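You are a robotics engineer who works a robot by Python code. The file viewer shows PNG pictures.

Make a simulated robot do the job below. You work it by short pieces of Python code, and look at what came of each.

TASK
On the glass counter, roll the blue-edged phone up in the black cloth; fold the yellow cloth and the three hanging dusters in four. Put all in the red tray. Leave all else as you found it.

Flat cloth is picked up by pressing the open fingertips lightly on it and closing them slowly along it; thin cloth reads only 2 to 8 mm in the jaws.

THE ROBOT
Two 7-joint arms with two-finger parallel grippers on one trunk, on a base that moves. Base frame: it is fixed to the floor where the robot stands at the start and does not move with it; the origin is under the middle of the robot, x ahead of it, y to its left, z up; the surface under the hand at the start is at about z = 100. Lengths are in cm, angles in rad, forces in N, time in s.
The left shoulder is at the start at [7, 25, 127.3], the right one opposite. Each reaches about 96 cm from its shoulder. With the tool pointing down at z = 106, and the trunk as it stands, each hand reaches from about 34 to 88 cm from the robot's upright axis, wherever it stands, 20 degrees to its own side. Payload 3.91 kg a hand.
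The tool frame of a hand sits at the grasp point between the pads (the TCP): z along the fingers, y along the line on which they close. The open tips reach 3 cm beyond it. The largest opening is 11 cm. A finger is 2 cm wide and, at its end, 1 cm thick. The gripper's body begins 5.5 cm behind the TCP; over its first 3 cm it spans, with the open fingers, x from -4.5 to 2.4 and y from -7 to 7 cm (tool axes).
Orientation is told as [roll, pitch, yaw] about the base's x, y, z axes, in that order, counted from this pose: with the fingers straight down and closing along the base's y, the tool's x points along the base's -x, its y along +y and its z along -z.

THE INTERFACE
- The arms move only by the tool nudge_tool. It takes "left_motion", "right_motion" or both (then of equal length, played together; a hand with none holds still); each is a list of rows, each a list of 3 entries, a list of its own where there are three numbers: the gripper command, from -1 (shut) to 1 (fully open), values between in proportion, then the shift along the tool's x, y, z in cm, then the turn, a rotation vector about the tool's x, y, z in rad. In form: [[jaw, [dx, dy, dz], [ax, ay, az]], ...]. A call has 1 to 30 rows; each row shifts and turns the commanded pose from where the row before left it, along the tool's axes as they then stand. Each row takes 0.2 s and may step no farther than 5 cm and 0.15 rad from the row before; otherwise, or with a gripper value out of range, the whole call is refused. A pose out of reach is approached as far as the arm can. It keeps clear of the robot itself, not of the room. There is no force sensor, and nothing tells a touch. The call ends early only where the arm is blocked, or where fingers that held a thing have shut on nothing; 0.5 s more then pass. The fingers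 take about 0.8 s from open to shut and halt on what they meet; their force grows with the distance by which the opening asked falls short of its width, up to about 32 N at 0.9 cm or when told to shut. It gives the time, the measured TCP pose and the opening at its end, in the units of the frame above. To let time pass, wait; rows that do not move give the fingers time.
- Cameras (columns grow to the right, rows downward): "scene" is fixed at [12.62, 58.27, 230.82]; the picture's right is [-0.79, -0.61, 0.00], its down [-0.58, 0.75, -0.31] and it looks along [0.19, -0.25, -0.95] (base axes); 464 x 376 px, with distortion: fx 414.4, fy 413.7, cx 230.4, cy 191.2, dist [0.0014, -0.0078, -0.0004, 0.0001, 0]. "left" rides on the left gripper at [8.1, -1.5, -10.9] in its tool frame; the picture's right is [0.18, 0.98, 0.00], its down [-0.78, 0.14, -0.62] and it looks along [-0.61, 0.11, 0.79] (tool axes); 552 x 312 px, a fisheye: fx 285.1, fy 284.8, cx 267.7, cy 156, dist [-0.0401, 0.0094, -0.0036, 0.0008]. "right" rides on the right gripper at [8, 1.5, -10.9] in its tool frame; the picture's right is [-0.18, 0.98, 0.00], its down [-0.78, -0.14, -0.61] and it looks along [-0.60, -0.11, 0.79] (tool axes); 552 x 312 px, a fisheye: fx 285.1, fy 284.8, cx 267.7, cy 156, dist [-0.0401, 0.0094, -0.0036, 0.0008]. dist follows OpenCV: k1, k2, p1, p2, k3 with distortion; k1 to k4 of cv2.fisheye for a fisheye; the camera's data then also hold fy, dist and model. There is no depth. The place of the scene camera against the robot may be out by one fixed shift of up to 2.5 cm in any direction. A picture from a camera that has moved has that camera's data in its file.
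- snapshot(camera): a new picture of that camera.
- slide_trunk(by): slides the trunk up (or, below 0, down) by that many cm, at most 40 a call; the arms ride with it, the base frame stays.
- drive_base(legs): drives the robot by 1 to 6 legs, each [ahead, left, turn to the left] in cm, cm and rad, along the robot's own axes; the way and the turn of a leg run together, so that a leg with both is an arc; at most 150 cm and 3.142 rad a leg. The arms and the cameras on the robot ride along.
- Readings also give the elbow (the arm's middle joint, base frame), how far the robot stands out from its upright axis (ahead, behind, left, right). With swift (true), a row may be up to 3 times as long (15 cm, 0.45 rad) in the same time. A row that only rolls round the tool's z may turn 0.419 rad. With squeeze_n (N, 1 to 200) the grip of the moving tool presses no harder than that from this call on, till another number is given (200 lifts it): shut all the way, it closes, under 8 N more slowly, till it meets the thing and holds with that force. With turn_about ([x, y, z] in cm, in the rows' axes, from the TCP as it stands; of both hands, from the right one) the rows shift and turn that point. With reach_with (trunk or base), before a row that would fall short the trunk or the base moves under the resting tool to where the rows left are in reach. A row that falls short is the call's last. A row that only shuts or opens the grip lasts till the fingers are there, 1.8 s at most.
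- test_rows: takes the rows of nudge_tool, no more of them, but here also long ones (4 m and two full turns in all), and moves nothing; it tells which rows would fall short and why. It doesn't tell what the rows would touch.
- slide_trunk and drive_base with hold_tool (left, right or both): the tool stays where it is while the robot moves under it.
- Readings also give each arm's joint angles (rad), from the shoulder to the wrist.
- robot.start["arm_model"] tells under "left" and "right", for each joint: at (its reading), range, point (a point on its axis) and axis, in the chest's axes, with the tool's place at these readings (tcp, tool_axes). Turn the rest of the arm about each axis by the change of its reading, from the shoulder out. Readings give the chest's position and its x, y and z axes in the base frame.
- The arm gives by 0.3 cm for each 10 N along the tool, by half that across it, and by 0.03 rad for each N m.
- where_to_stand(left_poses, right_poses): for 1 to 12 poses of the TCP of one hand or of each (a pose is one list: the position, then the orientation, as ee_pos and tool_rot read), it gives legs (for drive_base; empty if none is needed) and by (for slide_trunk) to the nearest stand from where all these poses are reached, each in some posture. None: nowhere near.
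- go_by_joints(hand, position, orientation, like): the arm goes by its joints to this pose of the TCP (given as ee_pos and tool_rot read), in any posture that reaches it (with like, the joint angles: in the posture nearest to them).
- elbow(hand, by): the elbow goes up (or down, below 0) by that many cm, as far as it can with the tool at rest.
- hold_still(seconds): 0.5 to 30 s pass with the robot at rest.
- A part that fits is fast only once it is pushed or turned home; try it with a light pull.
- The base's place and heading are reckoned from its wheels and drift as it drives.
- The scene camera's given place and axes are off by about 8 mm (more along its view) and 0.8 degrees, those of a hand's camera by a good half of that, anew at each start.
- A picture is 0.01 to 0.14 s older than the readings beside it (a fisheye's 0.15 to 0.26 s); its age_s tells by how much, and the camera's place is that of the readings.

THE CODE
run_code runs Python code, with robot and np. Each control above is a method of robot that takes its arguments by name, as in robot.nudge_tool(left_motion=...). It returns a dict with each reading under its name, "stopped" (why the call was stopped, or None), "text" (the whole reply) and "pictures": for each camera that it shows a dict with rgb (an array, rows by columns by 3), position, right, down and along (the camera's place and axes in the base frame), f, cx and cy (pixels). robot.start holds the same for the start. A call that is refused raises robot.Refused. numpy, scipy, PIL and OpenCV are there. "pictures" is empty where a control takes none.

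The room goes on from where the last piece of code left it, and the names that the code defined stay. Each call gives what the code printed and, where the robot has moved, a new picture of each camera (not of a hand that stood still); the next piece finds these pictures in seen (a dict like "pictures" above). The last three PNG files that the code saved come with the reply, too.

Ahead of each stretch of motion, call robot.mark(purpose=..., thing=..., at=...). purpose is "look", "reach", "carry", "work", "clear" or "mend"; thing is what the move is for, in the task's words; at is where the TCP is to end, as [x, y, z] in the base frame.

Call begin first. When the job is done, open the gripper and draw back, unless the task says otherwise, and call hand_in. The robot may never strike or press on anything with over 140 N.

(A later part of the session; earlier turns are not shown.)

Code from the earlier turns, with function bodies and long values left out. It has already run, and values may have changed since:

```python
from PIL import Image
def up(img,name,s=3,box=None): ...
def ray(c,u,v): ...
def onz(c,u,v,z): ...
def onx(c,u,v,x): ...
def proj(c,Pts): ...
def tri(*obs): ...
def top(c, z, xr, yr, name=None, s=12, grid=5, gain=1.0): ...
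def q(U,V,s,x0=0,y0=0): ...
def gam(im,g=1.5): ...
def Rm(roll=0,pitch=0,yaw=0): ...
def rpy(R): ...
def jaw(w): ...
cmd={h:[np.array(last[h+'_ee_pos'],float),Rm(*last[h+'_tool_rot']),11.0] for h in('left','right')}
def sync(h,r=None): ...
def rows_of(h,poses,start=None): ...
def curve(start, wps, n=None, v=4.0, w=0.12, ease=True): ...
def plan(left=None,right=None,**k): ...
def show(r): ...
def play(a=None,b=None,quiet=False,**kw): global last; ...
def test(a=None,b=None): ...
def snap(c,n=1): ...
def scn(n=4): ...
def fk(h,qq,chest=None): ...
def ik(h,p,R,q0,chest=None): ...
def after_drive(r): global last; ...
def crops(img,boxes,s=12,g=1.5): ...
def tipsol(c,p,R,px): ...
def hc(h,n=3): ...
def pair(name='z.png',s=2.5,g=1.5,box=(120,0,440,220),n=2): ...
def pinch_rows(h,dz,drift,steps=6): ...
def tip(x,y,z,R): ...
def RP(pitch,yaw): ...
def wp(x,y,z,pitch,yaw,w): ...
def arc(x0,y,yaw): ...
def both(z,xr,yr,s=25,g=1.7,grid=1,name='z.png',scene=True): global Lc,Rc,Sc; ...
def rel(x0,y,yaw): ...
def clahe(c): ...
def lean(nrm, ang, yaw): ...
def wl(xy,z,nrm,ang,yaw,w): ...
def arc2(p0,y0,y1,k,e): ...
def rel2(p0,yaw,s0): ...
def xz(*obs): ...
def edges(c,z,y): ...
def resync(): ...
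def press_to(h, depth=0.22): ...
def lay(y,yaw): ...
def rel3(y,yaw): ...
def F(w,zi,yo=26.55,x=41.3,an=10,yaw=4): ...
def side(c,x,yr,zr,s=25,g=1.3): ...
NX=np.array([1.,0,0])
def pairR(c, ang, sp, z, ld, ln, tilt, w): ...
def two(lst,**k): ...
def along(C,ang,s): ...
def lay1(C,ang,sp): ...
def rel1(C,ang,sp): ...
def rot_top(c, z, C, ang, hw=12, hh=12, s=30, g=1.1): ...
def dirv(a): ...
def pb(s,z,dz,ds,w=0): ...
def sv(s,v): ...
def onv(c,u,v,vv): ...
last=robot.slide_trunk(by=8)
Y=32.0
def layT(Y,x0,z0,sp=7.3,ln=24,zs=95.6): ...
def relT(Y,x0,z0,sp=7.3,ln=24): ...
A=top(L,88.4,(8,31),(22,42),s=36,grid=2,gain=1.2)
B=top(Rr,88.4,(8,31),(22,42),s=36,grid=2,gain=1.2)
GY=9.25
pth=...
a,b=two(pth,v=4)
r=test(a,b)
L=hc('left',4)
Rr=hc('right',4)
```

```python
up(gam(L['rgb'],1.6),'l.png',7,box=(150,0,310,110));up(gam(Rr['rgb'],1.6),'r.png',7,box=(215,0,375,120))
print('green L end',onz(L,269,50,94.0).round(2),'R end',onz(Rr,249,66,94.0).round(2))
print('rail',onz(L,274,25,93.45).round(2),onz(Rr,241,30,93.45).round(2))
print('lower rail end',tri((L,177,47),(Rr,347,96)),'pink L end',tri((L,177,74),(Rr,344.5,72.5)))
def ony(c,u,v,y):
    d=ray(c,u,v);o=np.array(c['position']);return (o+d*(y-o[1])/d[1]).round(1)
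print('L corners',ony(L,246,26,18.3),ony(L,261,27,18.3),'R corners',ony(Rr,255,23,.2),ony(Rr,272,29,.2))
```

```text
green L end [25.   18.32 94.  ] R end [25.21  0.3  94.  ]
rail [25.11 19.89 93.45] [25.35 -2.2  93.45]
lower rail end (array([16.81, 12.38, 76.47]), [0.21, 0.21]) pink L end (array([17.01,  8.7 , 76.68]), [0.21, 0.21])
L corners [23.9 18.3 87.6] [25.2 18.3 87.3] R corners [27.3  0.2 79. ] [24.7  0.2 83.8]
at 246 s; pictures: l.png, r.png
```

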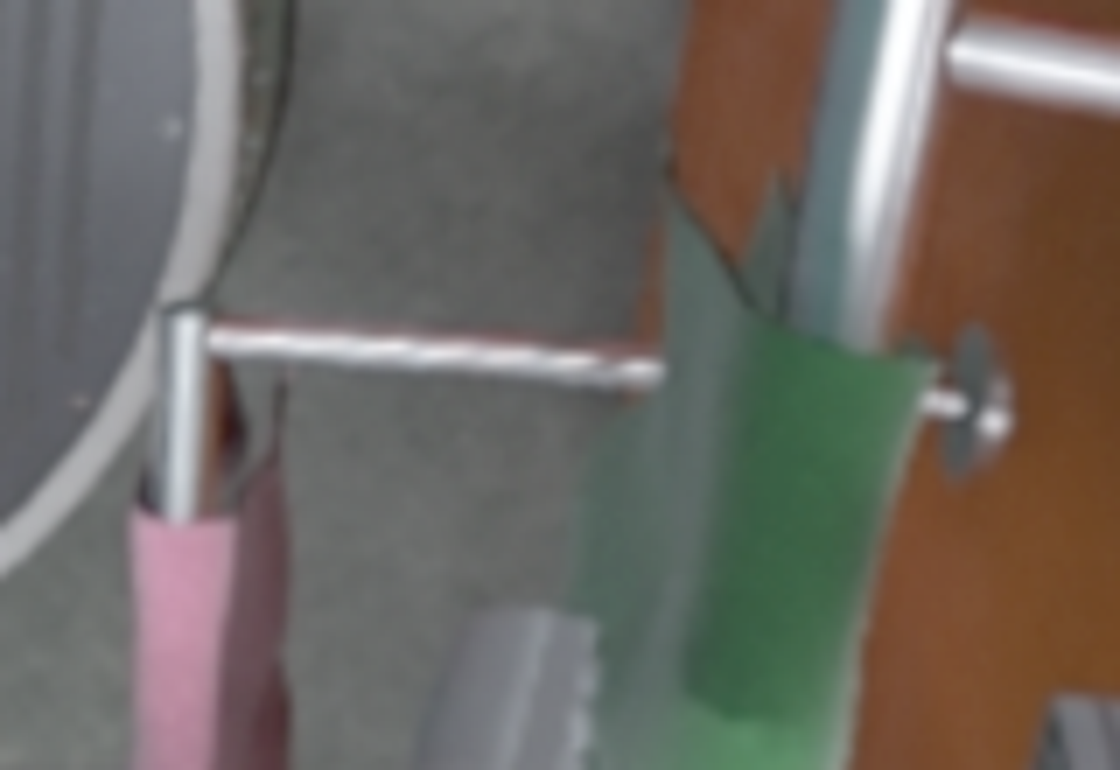

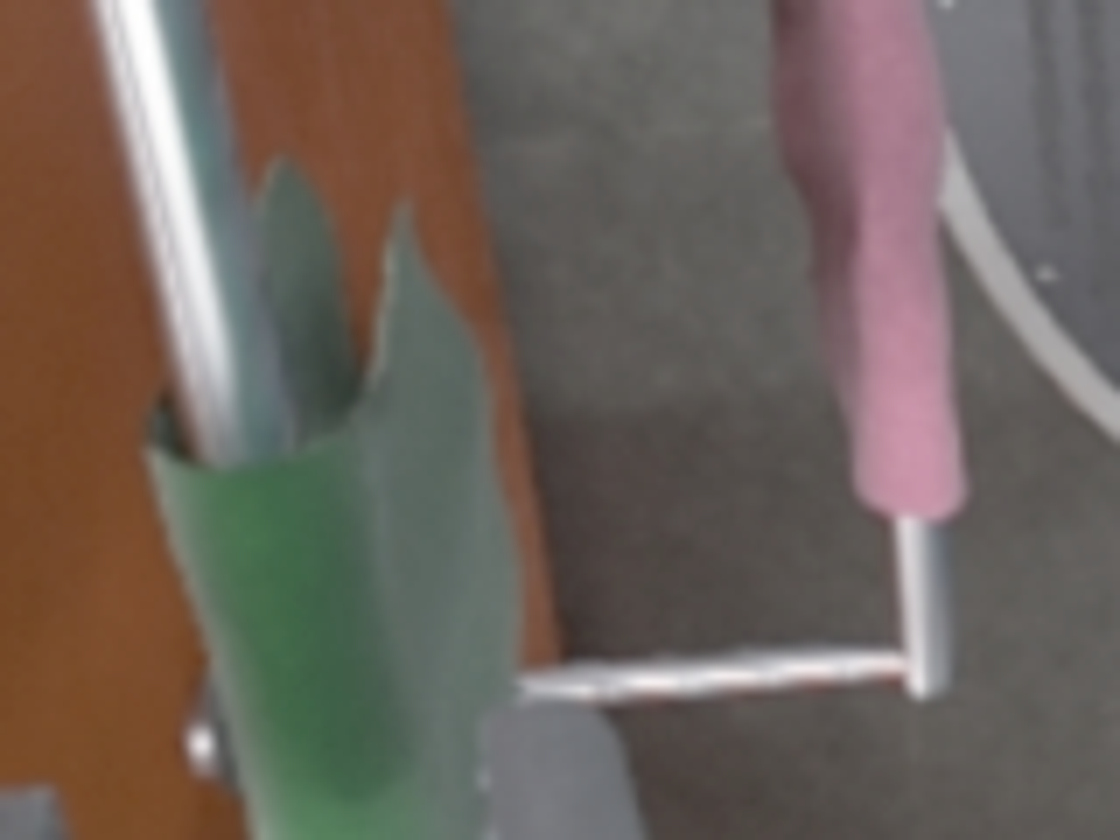

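```python
def railp(xl,xr,yl,yr,z,w,ln=7):
    return (wl((xl,yl),z,-NX,ln,-90,w),wl((xr,yr),z,-NX,ln,90,w))
print(np.round(railp(25,25,16.25,2.25,97.8,3.4)[0][1]-cmd['left'][1],3).max())
G=(25.05,25.2,16.3,2.3)
a,b=two([railp(24.95,25.1,16.3,2.3,95,3.4),railp(*G,92.85,3.4)],v=1.8)
play(a,b,quiet=True)
r=[railp(*G,92.85,w) for w in (2.6,1.9,0)]
play([x[0] for x in r],[x[1] for x in r],squeeze_n=8)
pair('z.png')
```

```text
0.0
left cmd [24.68 16.3  95.83] meas [24.74, 16.24, 95.91] [  7.   -0.3 -90.2] open 1.46 elb [19.29, 52.78, 120.89] q [ 1.14  0.63 -1.7   2.11  0.94 -1.43 -0.01]
right cmd [24.83  2.3  95.83] meas [24.87, 2.35, 95.98] [-6.8  0.  90. ] open 1.46 elb [23.9, -33.81, 123.09] q [ 1.26  0.42 -1.82  2.01  1.02 -1.39  0.12]
t 249.3 stopped None base [-18.37, 5.9, -0.008] chest z 135.08 out [50.0, 29.0, 54.0, 47.0]
at 249 s; pictures: scene, right, left, z.png
```

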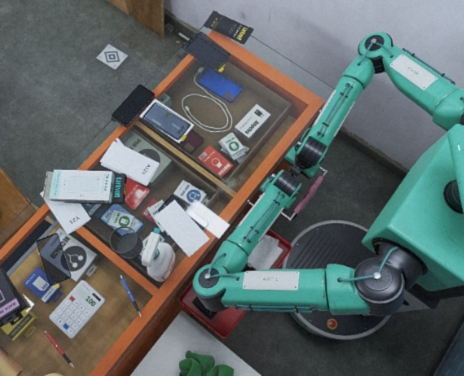

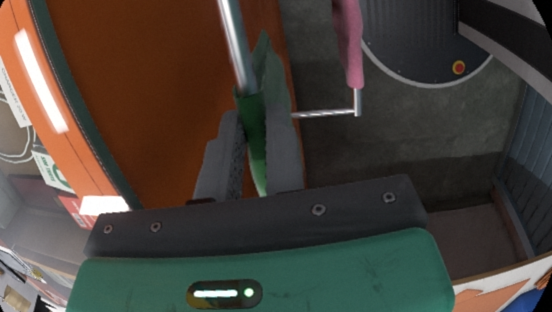

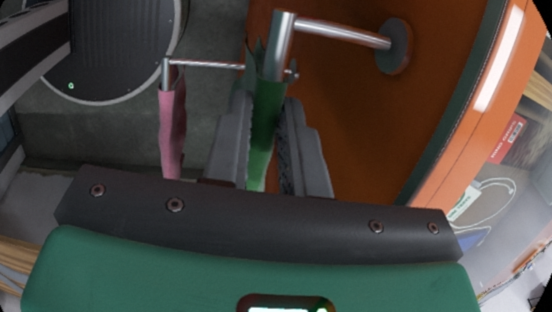

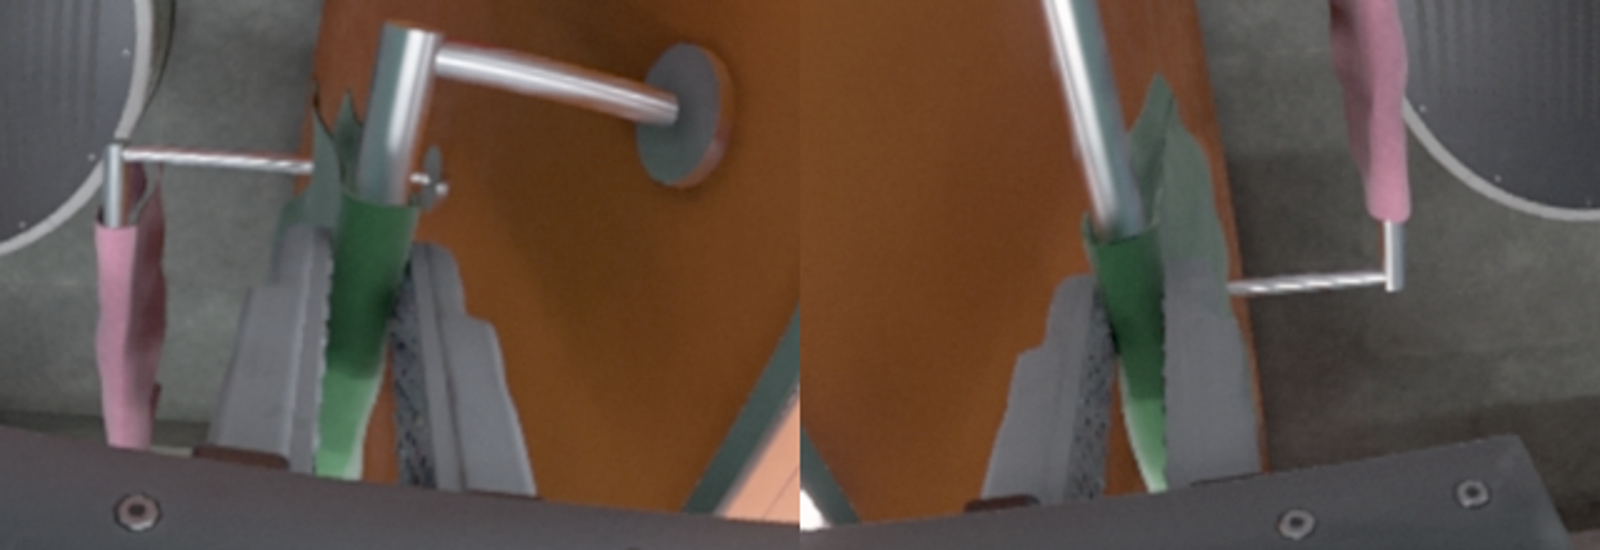

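```python
robot.mark(purpose='work',thing='green duster',at=[24.7,16.3,98.2])
r=[railp(*G,92.85+.3*i,0) for i in range(1,9)]
play([x[0] for x in r],[x[1] for x in r])
pair('z.png')
```

```text
left cmd [24.68 16.3  98.23] meas [24.8, 16.26, 98.32] [  7.1  -0.2 -90.2] open 0.27 elb [19.9, 52.89, 122.41] q [ 1.19  0.64 -1.69  2.15  0.99 -1.45  0.  ]
right cmd [24.83  2.3  98.23] meas [24.88, 2.38, 98.4] [-7.2  0.  90.1] open 0.27 elb [24.32, -33.9, 124.7] q [ 1.3   0.42 -1.8   2.05  1.06 -1.41  0.13]
t 251.9 stopped None base [-18.38, 5.9, -0.008] chest z 135.08 out [51.0, 29.0, 54.0, 47.0]
at 252 s; pictures: scene, right, left, z.png
```

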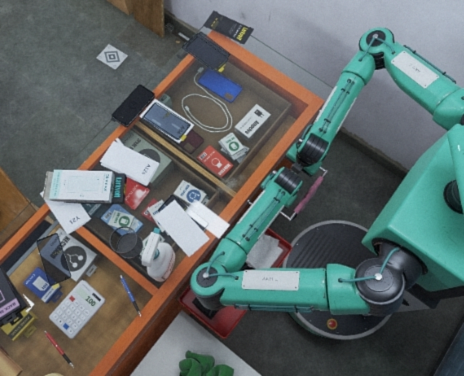

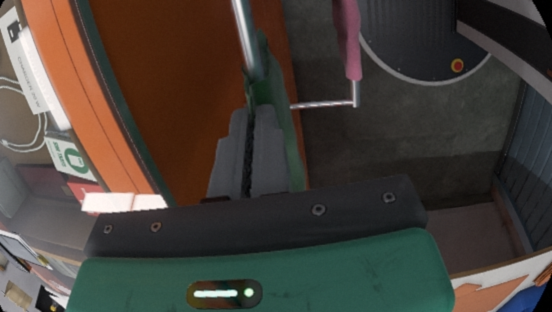

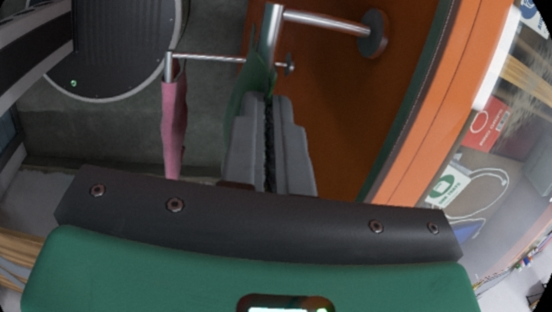

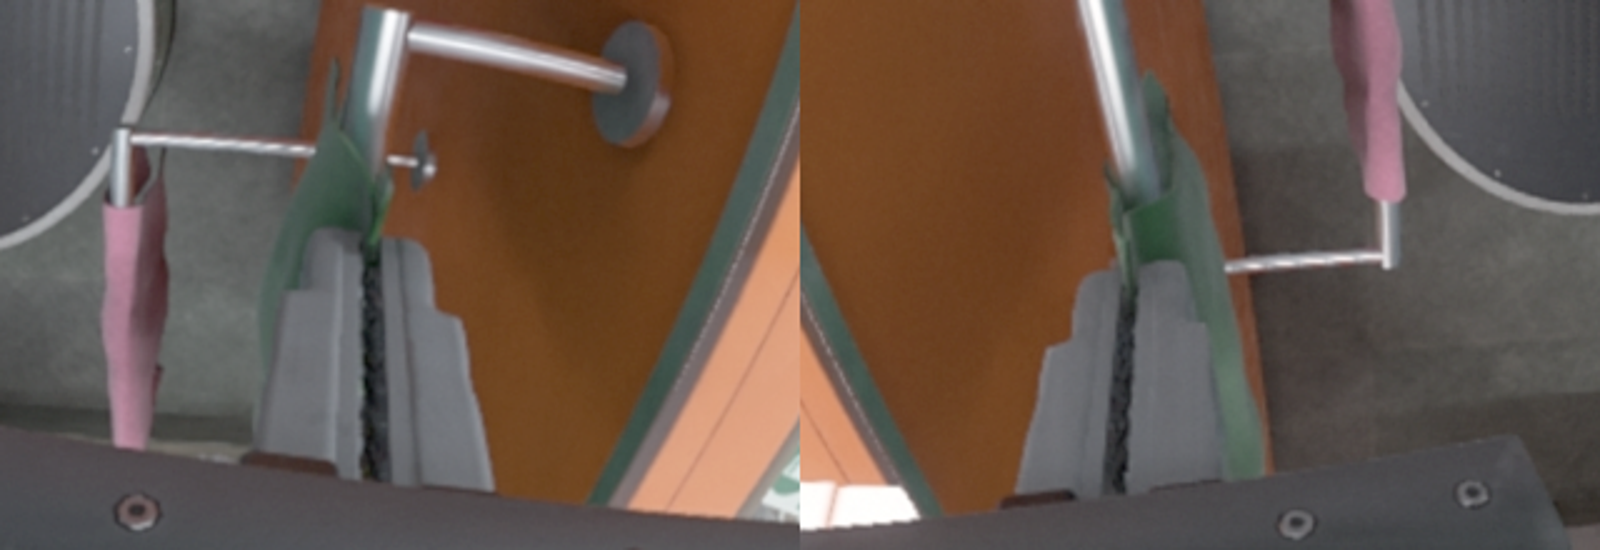

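```python
C1=np.array([42.7,-2.5]);sp=14
robot.mark(purpose='carry',thing='green duster',at=[31.4,-3.9,116])
pth=[railp(25.05,25.2,16.3,2.3,100,0),railp(25.05,25.2,16.3,2.3,107,0,5),pairR((27.5,5),12,sp,113.5,1,0,0,0),pairR((32,-3),33,sp,114.5,1,2,0,0),pairR(along(C1,45,-9),45,sp,113.4,1,4,0,0)]
a,b=two(pth,v=3.4);print(len(a));r=test(a,b)
if 'every row' in r['text']: play(a,b,squeeze_n=20)
L=hc('left',4);Rr=hc('right',4)
up(gam(np.hstack([L['rgb'][:170,170:370],Rr['rgb'][:170,150:350]]),1.5),'z.png',4)
c=scn(3); up(gam(c['rgb'],1.2),'s.png',5,box=(200,40,380,200))
```

```text
13
every row is in reach
left cmd [ 31.53  -3.77 116.39] meas [31.51, -3.81, 116.44] [ -4.    0.1 -45.1] open 0.27 elb [28.6, 33.68, 130.4] q [ 1.45  0.12 -1.42  1.67  1.51 -1.67  0.75]
right cmd [ 41.43 -13.67 116.39] meas [41.44, -13.62, 116.47] [  4.1  -0.3 135. ] open 0.24 elb [20.71, -42.99, 135.21] q [ 1.58  0.69 -1.56  1.71  1.6  -1.65 -1.34]
t 256.1 stopped None base [-18.38, 5.9, -0.008] chest z 134.83 out [67.0, 29.0, 34.0, 56.0]
at 256 s; pictures: scene, right, left, z.png, s.png
```

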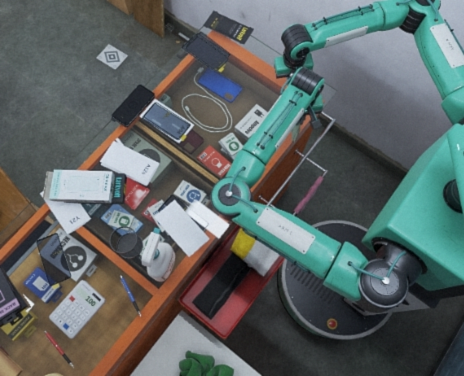

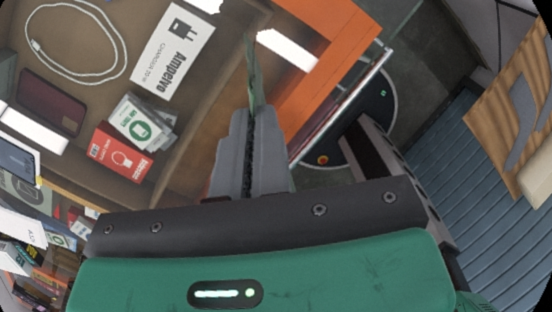

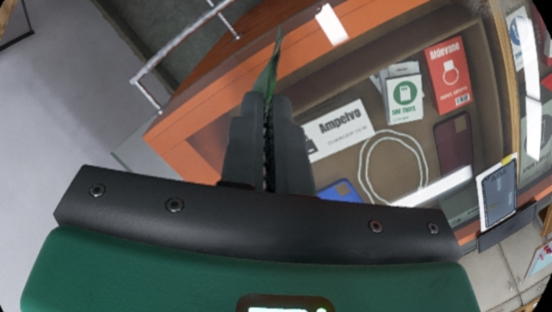

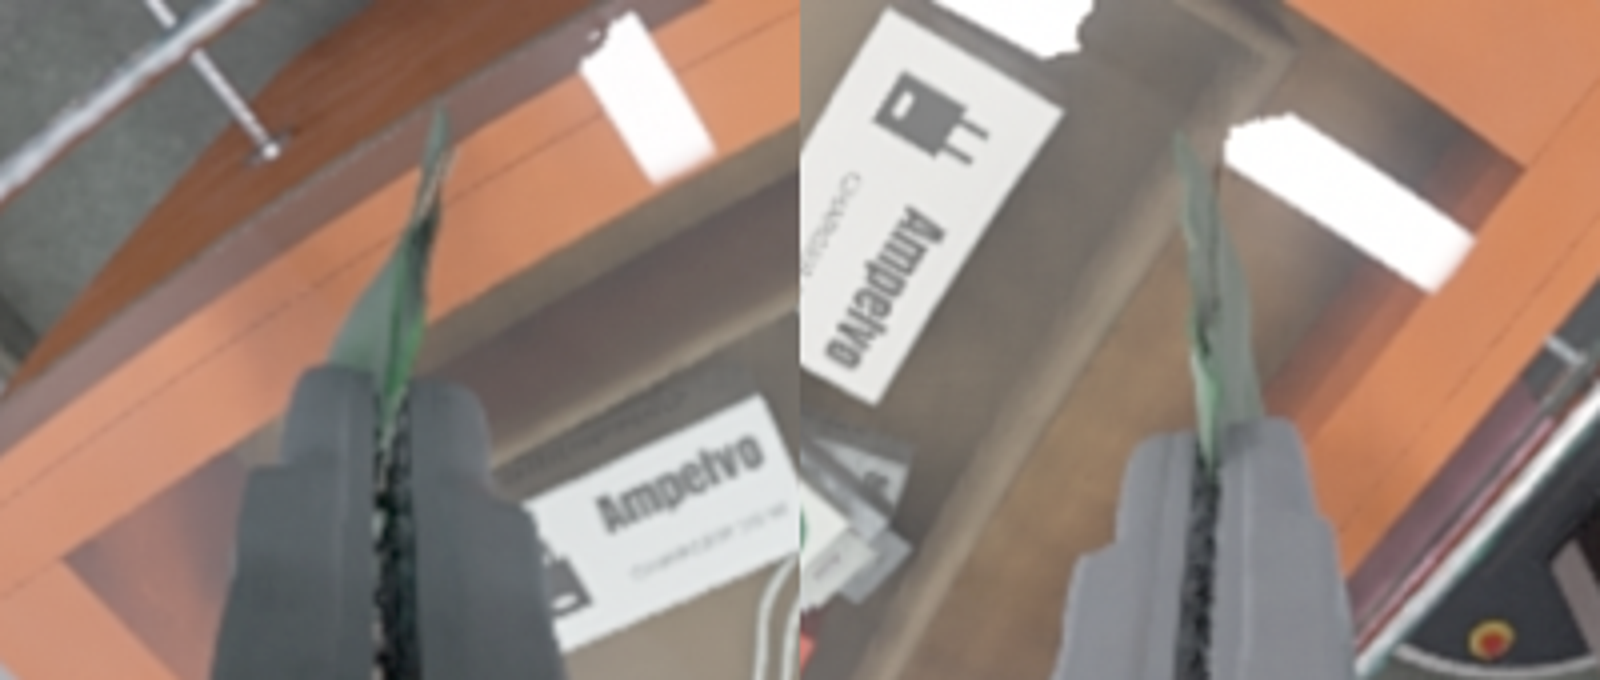

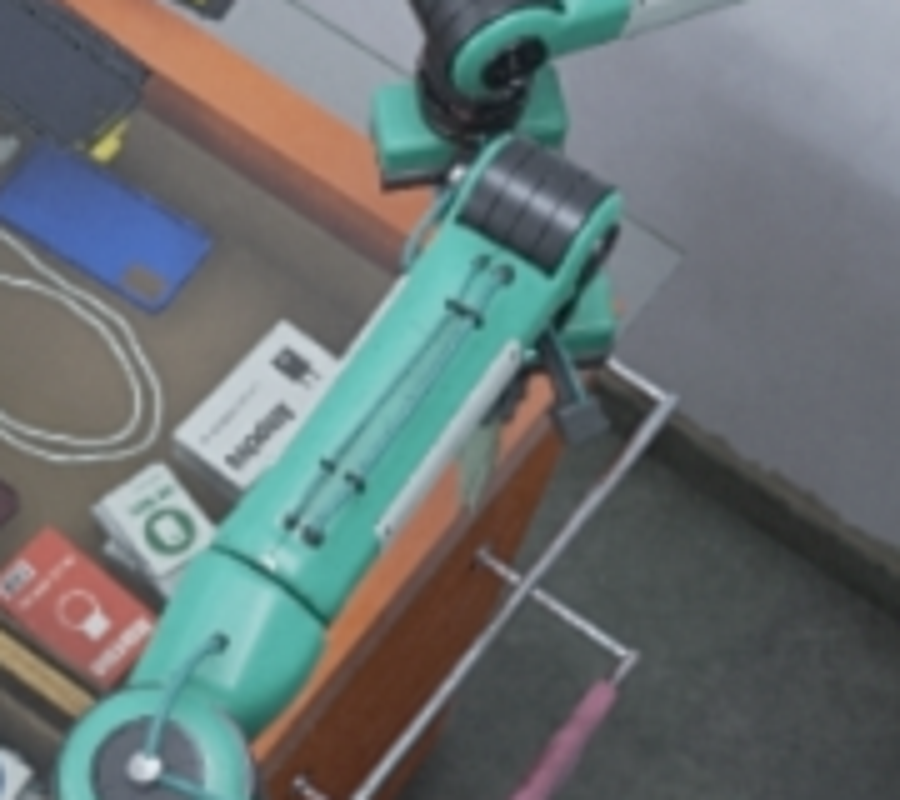

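```python
robot.mark(purpose='work',thing='green duster',at=[42.4,7.1,104.4])
a,b=two(lay1(C1,45,sp),v=2.6);r=test(a,b)
if 'every row' in r['text']:
    play(a,b,quiet=True)
    if not last['stopped']:
        robot.mark(purpose='clear',thing='green duster',at=[43.3,8,107])
        a,b=rel1(C1,45,sp); play(a,b,squeeze_n=200)
L=hc('left',4);Rr=hc('right',4)
Image.fromarray(np.hstack([rot_top(L,100.6,C1,45,12,11,30,1.4),rot_top(Rr,100.6,C1,45,12,11,30,1.4)])).save('t.png')
c=scn(3); up(gam(c['rgb'],1.2),'s.png',5,box=(180,40,360,200))
```

```text
every row is in reach
left cmd [ 43.36   8.06 107.05] meas [43.29, 8.02, 107.18] [-18.2   0.  -45.1] open 2.97 elb [25.7, 42.6, 124.48] q [ 1.28  0.35 -1.37  1.39  1.59 -1.54  0.23]
right cmd [ 53.26  -1.84 107.05] meas [53.23, -1.8, 107.24] [ 1.80e+01 -1.00e-01  1.35e+02] open 3.05 elb [28.39, -20.89, 131.29] q [ 1.48  0.09 -1.68  0.83  1.57 -1.73 -1.62]
t 261.4 stopped None base [-18.38, 5.9, -0.008] chest z 135.09 out [82.0, 29.0, 45.0, 34.0]
at 261 s; pictures: scene, right, left, t.png, s.png
```

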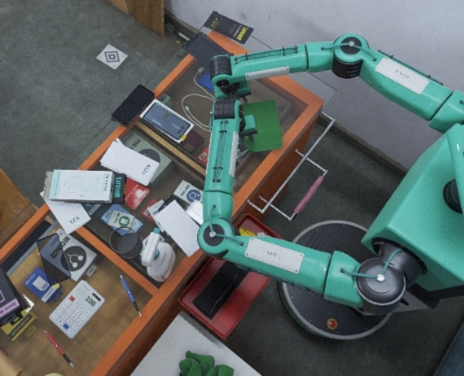

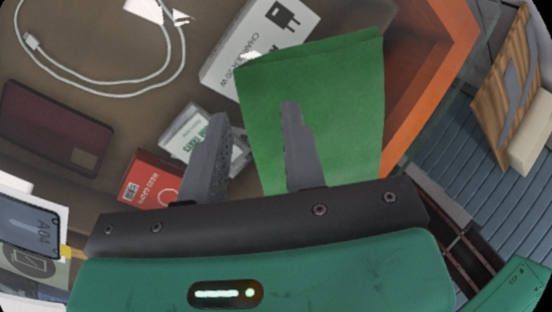

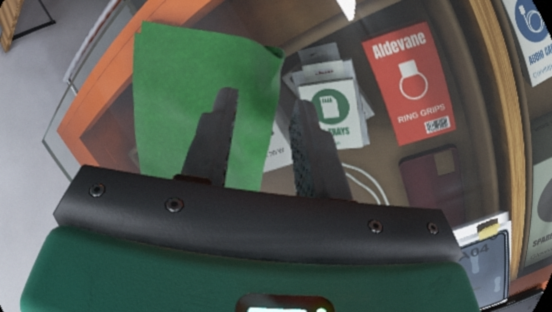

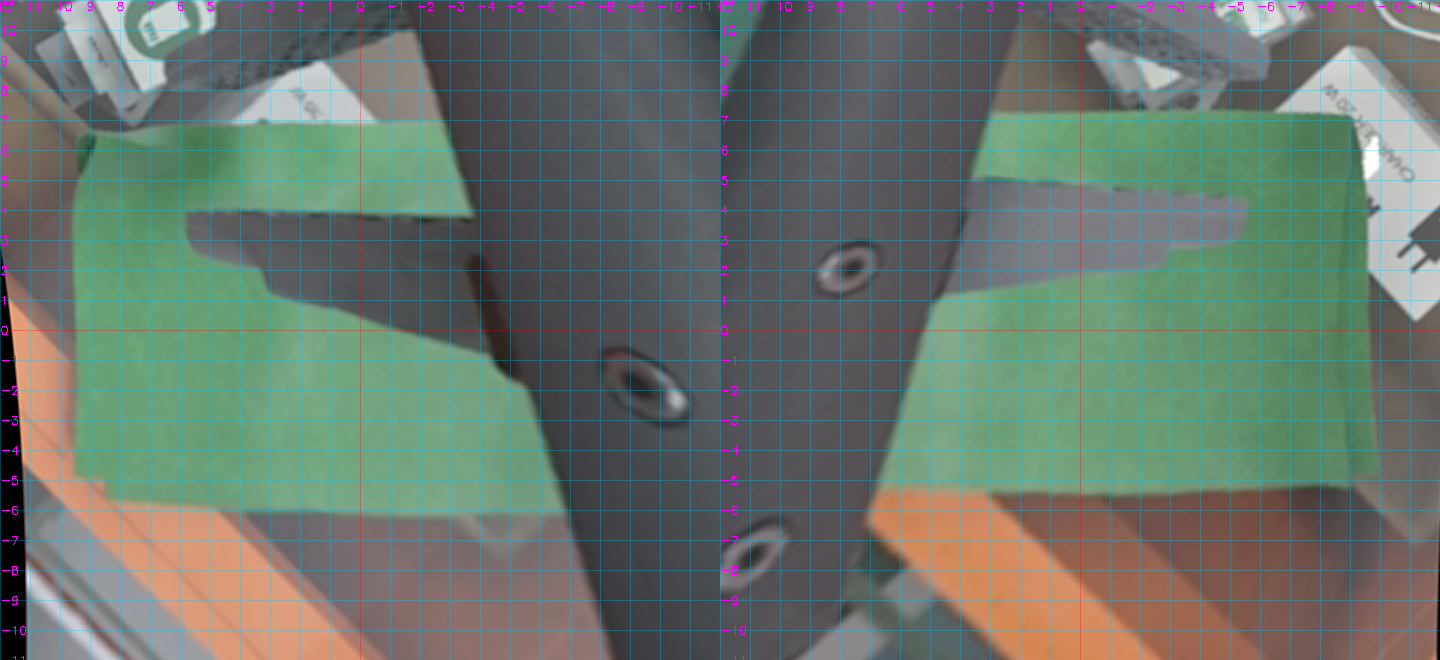

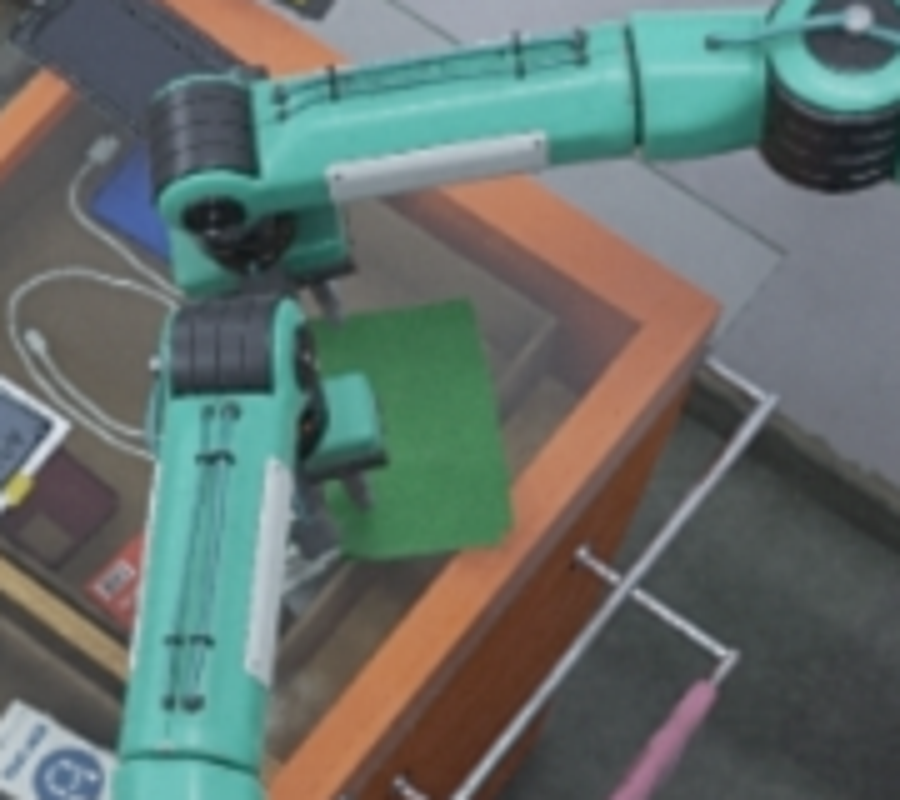

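```python
C2=along(C1,45,.8)
robot.mark(purpose='reach',thing='green duster',at=[46,0.8,103.6])
pth=[pairR(along(C1,45,4.5),20,12,106,1,8,6,4.2),pairR(along(C1,45,2),-15,9.5,105.5,1,2,11,5.6),pairR(C2,-45,7.6,103,1,0,12,6.5)]
a,b=two(pth,v=3.5,w=.135);print(len(a));r=test(a,b)
if 'every row' in r['text']: play(a,b)
L=hc('left',4);Rr=hc('right',4)
Image.fromarray(np.hstack([rot_top(L,100.6,C2,-45,10,12,34,1.4),rot_top(Rr,100.6,C2,-45,10,12,34,1.4)])).save('t.png')
```

```text
14
every row is in reach
left cmd [ 46.39   1.19 105.93] meas [46.4, 1.14, 106.04] [ 1.000e-01 -1.220e+01 -1.353e+02] open 6.37 elb [27.71, 34.61, 125.8] q [ 1.33  0.15 -1.44  1.18  1.52 -1.51 -1.35]
right cmd [ 40.14  -5.06 105.93] meas [40.12, -5.13, 106.11] [  0.2 -11.9  45. ] open 6.56 elb [21.19, -41.31, 128.27] q [ 1.36  0.63 -1.57  1.82  1.29 -1.3   0.42]
t 265.4 stopped None base [-18.38, 5.9, -0.008] chest z 135.15 out [73.0, 29.0, 36.0, 54.0]
at 265 s; pictures: scene, right, left, t.png
```

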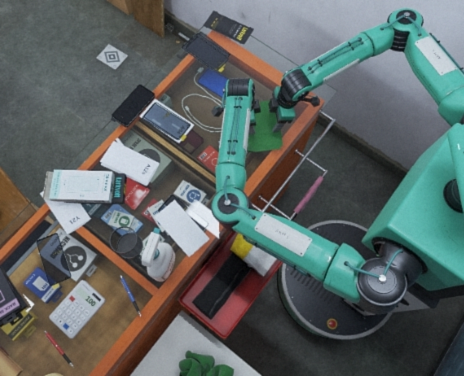

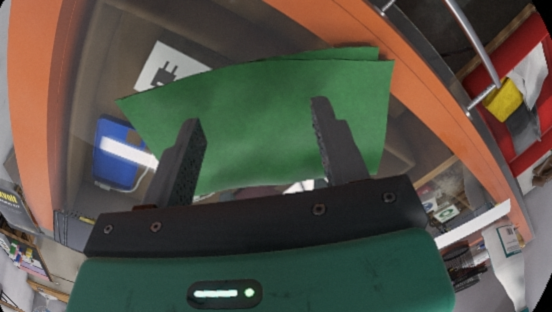

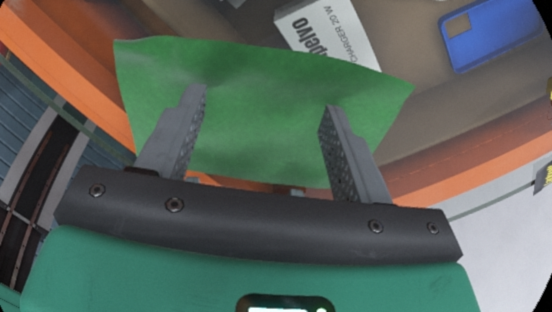

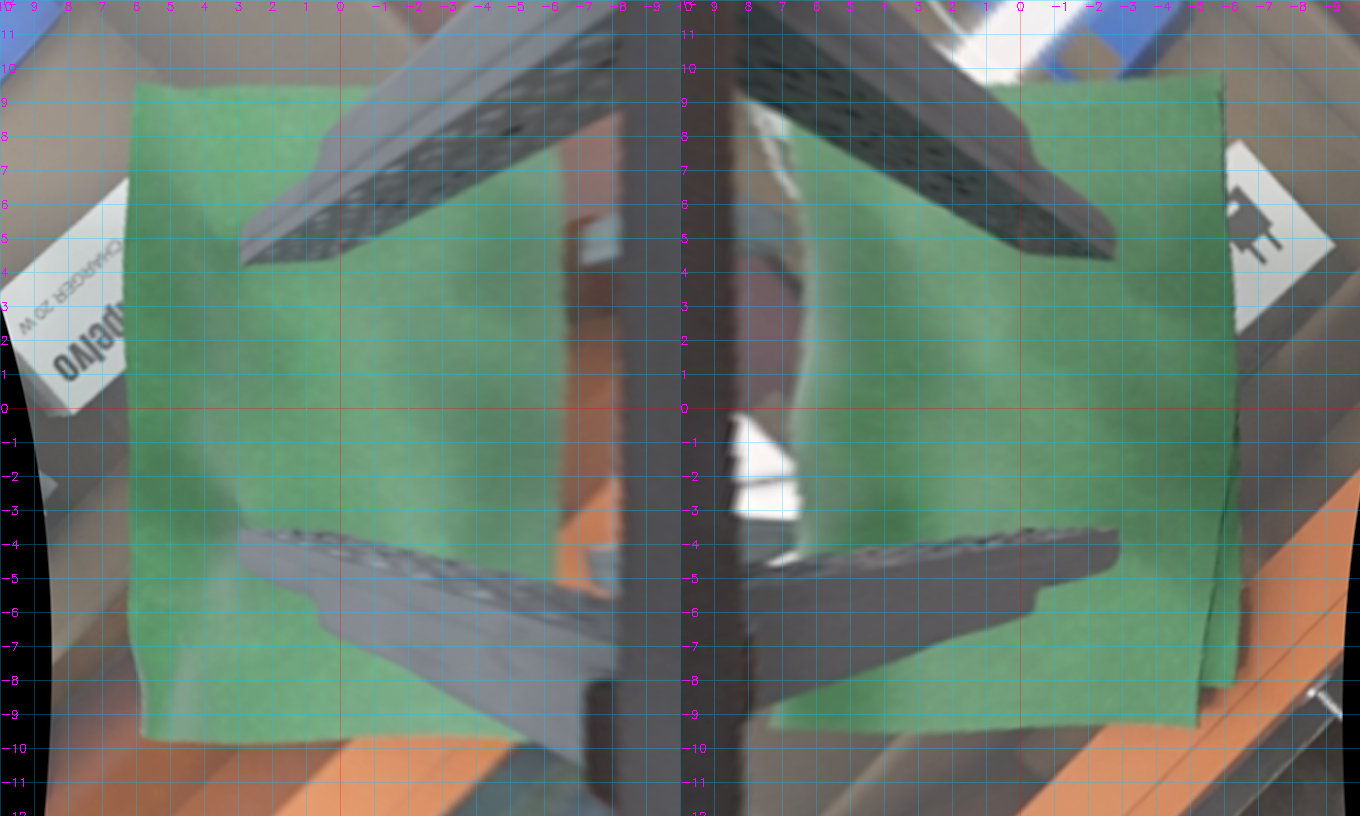

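```python
C2b=along(C2,-45,.15)
a,b=two([pairR(C2b,-44.5,7.6,101.3,1,0,12,6.5),pairR(C2b,-44.5,7.6,100.6,1,0,12,6.5)],n=3)
play(a,b)
print(press_to('left',.27),press_to('right',.27))
```

```text
left cmd [ 46.47   1.11 103.53] meas [46.5, 1.08, 103.72] [ 1.000e-01 -1.220e+01 -1.347e+02] open 6.37 elb [27.42, 34.2, 124.61] q [ 1.3   0.14 -1.45  1.15  1.49 -1.48 -1.36]
right cmd [ 40.27  -5.2  103.53] meas [40.29, -5.23, 103.73] [  0.2 -11.9  45.6] open 6.56 elb [21.1, -41.11, 127.09] q [ 1.33  0.63 -1.58  1.79  1.26 -1.27  0.39]
t 266.7 stopped None base [-18.38, 5.9, -0.008] chest z 135.16 out [73.0, 29.0, 36.0, 54.0]
-0.08444280220139833 -0.07444280220140742
at 267 s; pictures: scene, right, left
```

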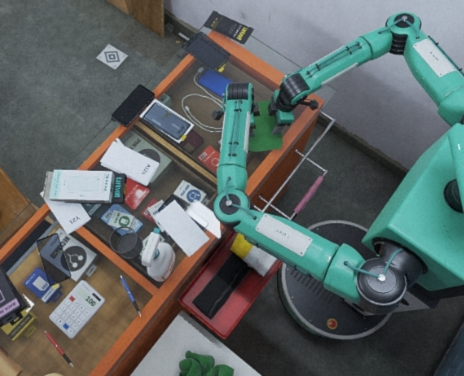

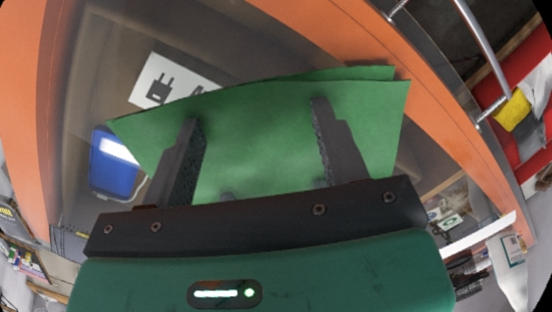

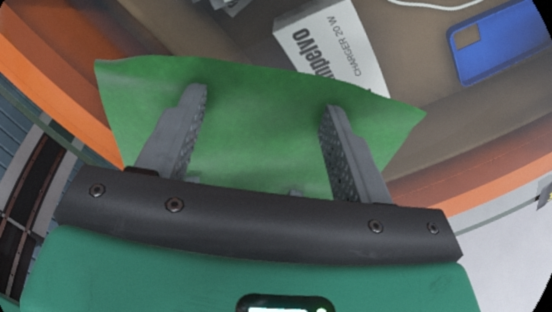

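```python
robot.mark(purpose='work',thing='green duster',at=[46.5,1.1,103.6])
play(pinch_rows('left',-.11,[0,0,.12],12),pinch_rows('right',-.12,[0,0,.12],12))
pair('z.png',box=(100,0,460,240),s=2.2)
```

```text
left cmd [ 46.47   1.11 103.54] meas [46.48, 1.05, 103.74] [   0.2  -12.  -134.6] open 0.62 elb [27.39, 34.19, 124.49] q [ 1.3   0.14 -1.45  1.15  1.49 -1.48 -1.35]
right cmd [ 40.27  -5.2  103.53] meas [40.21, -5.2, 103.74] [  0.2 -12.   45.6] open 0.89 elb [21.11, -41.1, 127.4] q [ 1.34  0.63 -1.6   1.79  1.27 -1.26  0.4 ]
t 285.7 stopped None base [-18.38, 5.9, -0.008] chest z 135.15 out [73.0, 29.0, 36.0, 54.0]
at 286 s; pictures: scene, right, left, z.png
```

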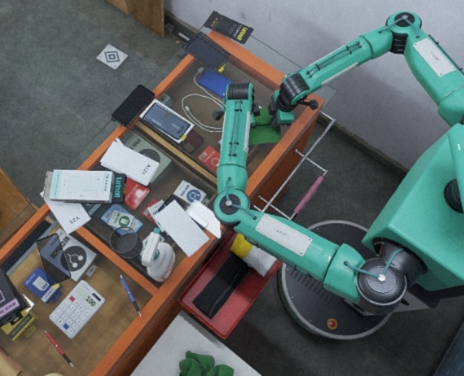

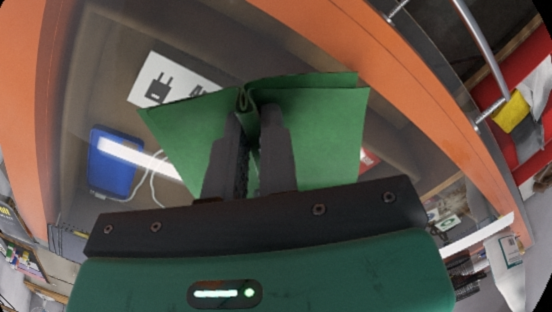

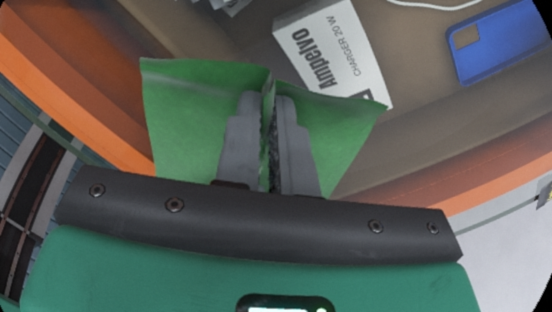

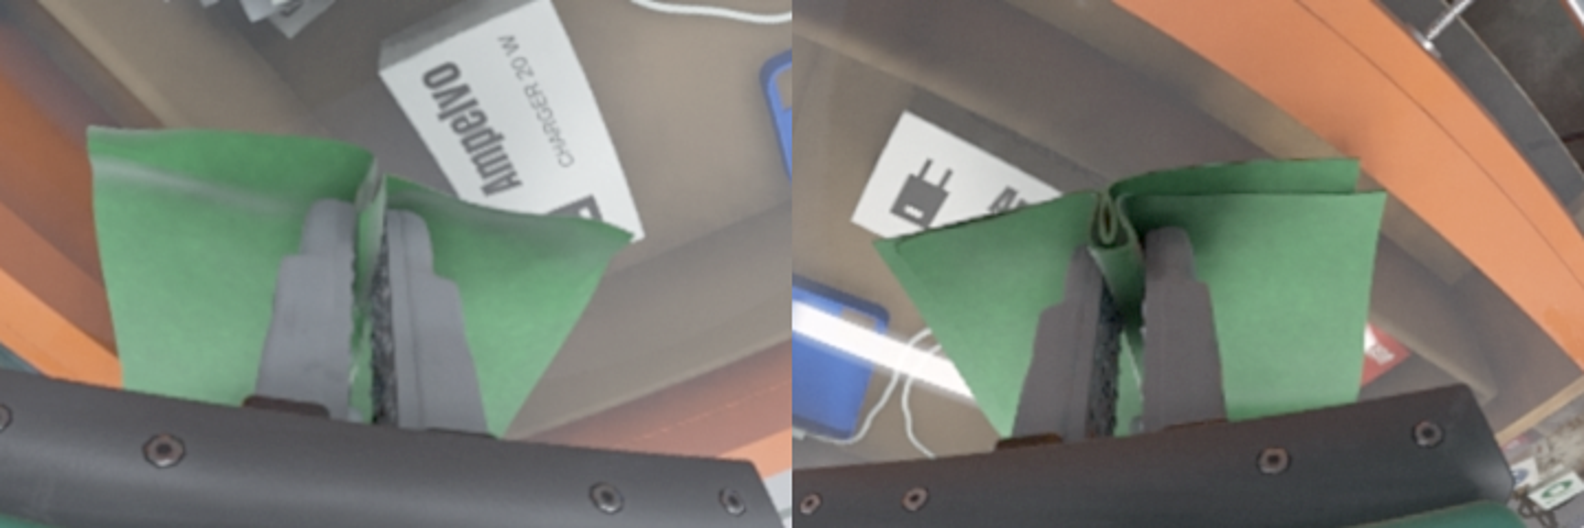

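```python
robot.mark(purpose='work',thing='green duster',at=[45,3,112.5])
a,b=two([pairR(C2b,-44.5,7.6,101.6,1,0,12,0),pairR(C2b,-44.5,7.6,104,1,0,12,0),pairR(C2b+[-.5,1.5],-38,7.6,109.5,1,0,12,0)],v=2.0)
play(a,b)
pair('z.png',box=(150,0,400,200),s=3.2)
for Yc in (45.2,54.3):
    pth=[pairR((32,12),-18,7.6,110,1,0,12,0),pairR((22,32),-3,7.6,106,1,0,12,0),pairR((20,Yc),0,7.6,99.5,1,0,12,0)]+layT(Yc,14.0,88.5,7.6)
    a,b=two(pth,v=4.2);print(Yc,len(a));test(a,b)
```

```text
left cmd [ 45.6    2.95 112.43] meas [45.6, 2.93, 112.49] [   0.2  -11.9 -128.3] open 0.35 elb [27.9, 37.5, 128.6] q [ 1.4   0.22 -1.39  1.31  1.56 -1.57 -1.16]
right cmd [ 40.15  -4.03 112.43] meas [40.16, -4.04, 112.56] [  0.2 -12.1  52. ] open 0.89 elb [21.89, -40.89, 131.22] q [ 1.45  0.62 -1.52  1.83  1.41 -1.38  0.3 ]
t 287.4 stopped None base [-18.38, 5.9, -0.008] chest z 135.06 out [72.0, 29.0, 39.0, 54.0]
45.2 20
right hand would fall short: row 15, 16, 17, 18, 19, 20 (row 15: joint 2 at its end (1 is at the shoulder); short by 2.5 cm and 0.017 rad; no clear posture reaches the last pose from here; it does with the base 0.0 cm ahead and 10.0 to the left; it does with the tool turned by [0.314, 0.367, 0.227] rad about the base axes; with reach_with the robot looks for a place from which the rows are in reach)
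54.3 23
right hand would fall short: row 15, 16, 17, 18, 19, 20, 21, 22, 23 (row 15: joint 2 at its end (1 is at the shoulder); short by 4.0 cm and 0.0 rad; no clear posture reaches the last pose from here; it does with the base 0.0 cm ahead and 20.0 to the left; with reach_with the robot looks for a place from which the rows are in reach)
at 288 s; pictures: scene, right, left, z.png
```

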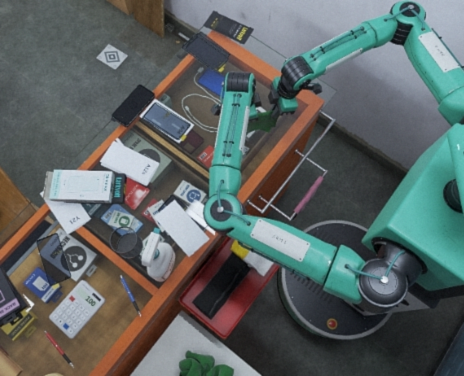

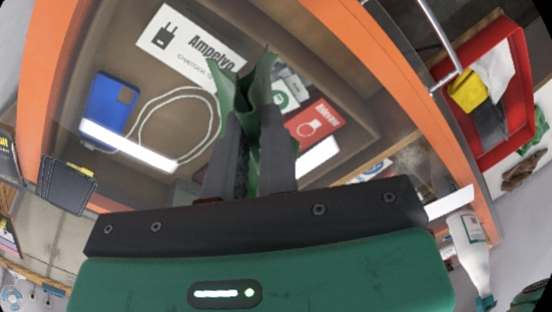

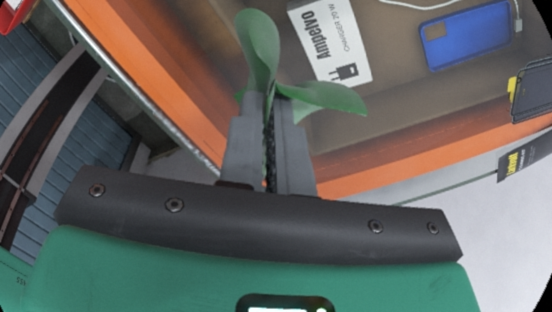

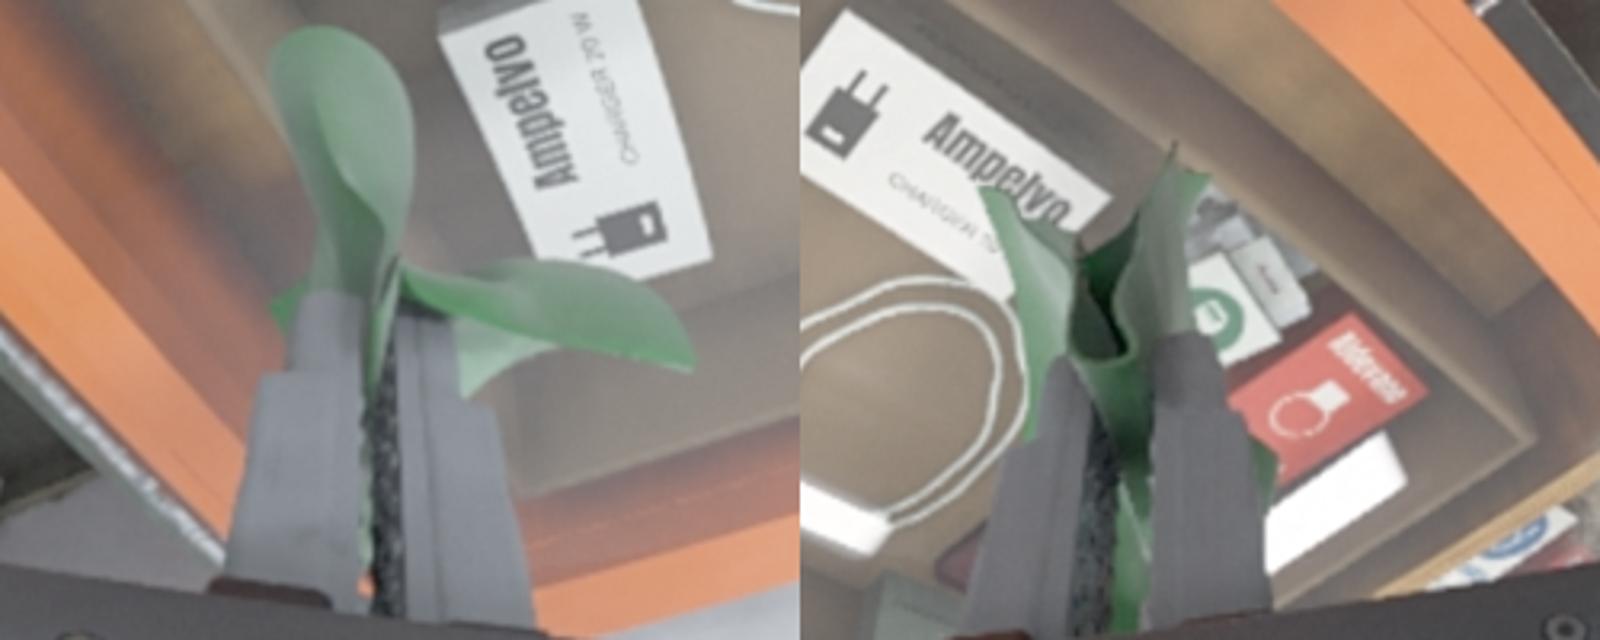

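```python
def chk(path,ch,h,i,q0=None):
    qq=np.array(last[h+'_joint angles']) if q0 is None else q0;Q=[];E=[]
    for p in path:
        qq,e=ik(h,p[i][0],p[i][1],qq,ch);Q.append(qq);E.append(e)
    Q=np.array(Q);return 'err %.1f q2min %.2f q4 %.2f..%.2f q6min %.2f'%(max(E),Q[:,1].min(),Q[:,3].min(),Q[:,3].max(),Q[:,5].min())
def trayp(Yc):
    a,b=relT(Yc,14,88.5)
    return [pairR((30,Yc-15),-15,7.6,110,1,0,12,0),pairR((20,Yc),0,7.6,99.5,1,0,12,0)]+layT(Yc,14,88.5)+list(zip(a,b))
for d in [(-3,14),(-3,17),(-5,16),(-6,14)]:
    ch=np.array(last['chest position'])+[d[0],d[1],0]
    print(d)
    Cp=C1+[0,d[1]]
    for nm,pt in [('45',trayp(45.2)),('54',trayp(54.3)),('rail',[railp(16.8,16.8,6.8,-7.3,z,3) for z in (98,85,76)]),('lay',[pairR(along(Cp,45,-9),45,sp,113.4,1,4,0,0)]+lay1(Cp,45,14)+[pairR(Cp,0,10,105,1,0,10,0),pairR(Cp,-45,7.6,100.6,1,0,12,0)])]:
        print('  ',nm,'L',chk(pt,ch,'left',0),'| R',chk(pt,ch,'right',1))
```

```text
(-3, 14)
   45 L err 0.0 q2min 0.77 q4 1.94..2.43 q6min -1.48 | R err 0.0 q2min -0.18 q4 1.62..1.83 q6min -1.44
   54 L err 0.0 q2min 0.97 q4 1.96..2.32 q6min -1.47 | R err 0.0 q2min -0.40 q4 1.33..1.64 q6min -1.41
   rail L err 0.0 q2min -0.04 q4 1.45..1.84 q6min -1.63 | R err 0.0 q2min 0.93 q4 1.94..2.39 q6min -1.31
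   lay L err 0.0 q2min 0.07 q4 0.99..1.56 q6min -1.70 | R err 20.1 q2min -0.25 q4 0.03..1.59 q6min -1.94
(-3, 17)
   45 L err 0.0 q2min 0.70 q4 1.93..2.45 q6min -1.48 | R err 0.0 q2min -0.10 q4 1.70..1.89 q6min -1.45
   54 L err 0.0 q2min 0.91 q4 1.96..2.36 q6min -1.47 | R err 0.0 q2min -0.32 q4 1.43..1.71 q6min -1.41
   rail L err 0.0 q2min -0.11 q4 1.37..1.76 q6min -1.62 | R err 0.0 q2min 1.00 q4 1.94..2.38 q6min -1.27
   lay L err 0.0 q2min 0.07 q4 0.99..1.56 q6min -1.70 | R err 20.1 q2min -0.25 q4 0.03..1.59 q6min -1.94
(-5, 16)
   45 L err 0.0 q2min 0.70 q4 1.87..2.40 q6min -1.48 | R err 0.0 q2min -0.11 q4 1.63..1.81 q6min -1.42
   54 L err 0.0 q2min 0.90 q4 1.89..2.31 q6min -1.48 | R err 0.0 q2min -0.33 q4 1.35..1.63 q6min -1.40
   rail L err 0.0 q2min -0.09 q4 1.35..1.75 q6min -1.62 | R err 0.0 q2min 0.96 q4 1.90..2.33 q6min -1.28
   lay L err 0.0 q2min 0.02 q4 0.87..1.50 q6min -1.69 | R err 18.4 q2min -0.25 q4 0.03..1.51 q6min -1.92
(-6, 14)
   45 L err 0.0 q2min 0.73 q4 1.84..2.36 q6min -1.49 | R err 0.0 q2min -0.15 q4 1.55..1.75 q6min -1.40
   54 L err 0.0 q2min 0.92 q4 1.86..2.27 q6min -1.48 | R err 0.0 q2min -0.37 q4 1.26..1.55 q6min -1.40
   rail L err 0.0 q2min -0.04 q4 1.39..1.78 q6min -1.61 | R err 0.0 q2min 0.91 q4 1.88..2.31 q6min -1.31
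   lay L err 0.0 q2min -0.01 q4 0.81..1.47 q6min -1.69 | R err 17.6 q2min -0.24 q4 0.03..1.47 q6min -1.91
at 288 s; pictures: none, as the robot has not moved
```

```python
ch=np.array(last['chest position'])+[-3,17,0]
for cy in (0,3,6,9):
    Cp=np.array([42.5,cy])
    pt=[pairR(along(Cp,45,-9),45,sp,113.4,1,4,0,0)]+lay1(Cp,45,14)+[pairR(Cp,0,10,105,1,0,10,0),pairR(Cp,-45,7.6,100.6,1,0,12,0)]
    print(cy,'L',chk(pt,ch,'left',0),'| R',chk(pt,ch,'right',1))
c=scn(3); up(gam(c['rgb'],1.2),'s.png',2.5)
```

```text
0 L err 0.0 q2min -0.40 q4 0.38..1.15 q6min -1.68 | R err 0.0 q2min 0.14 q4 0.55..1.75 q6min -1.92
3 L err 0.0 q2min -0.26 q4 0.60..1.25 q6min -1.68 | R err 0.0 q2min 0.08 q4 0.49..1.76 q6min -1.92
6 L err 0.0 q2min -0.16 q4 0.74..1.35 q6min -1.69 | R err 0.0 q2min 0.00 q4 0.42..1.76 q6min -1.93
9 L err 0.0 q2min -0.07 q4 0.85..1.43 q6min -1.69 | R err 0.0 q2min -0.10 q4 0.28..1.75 q6min -1.93
at 288 s; pictures: s.png
```

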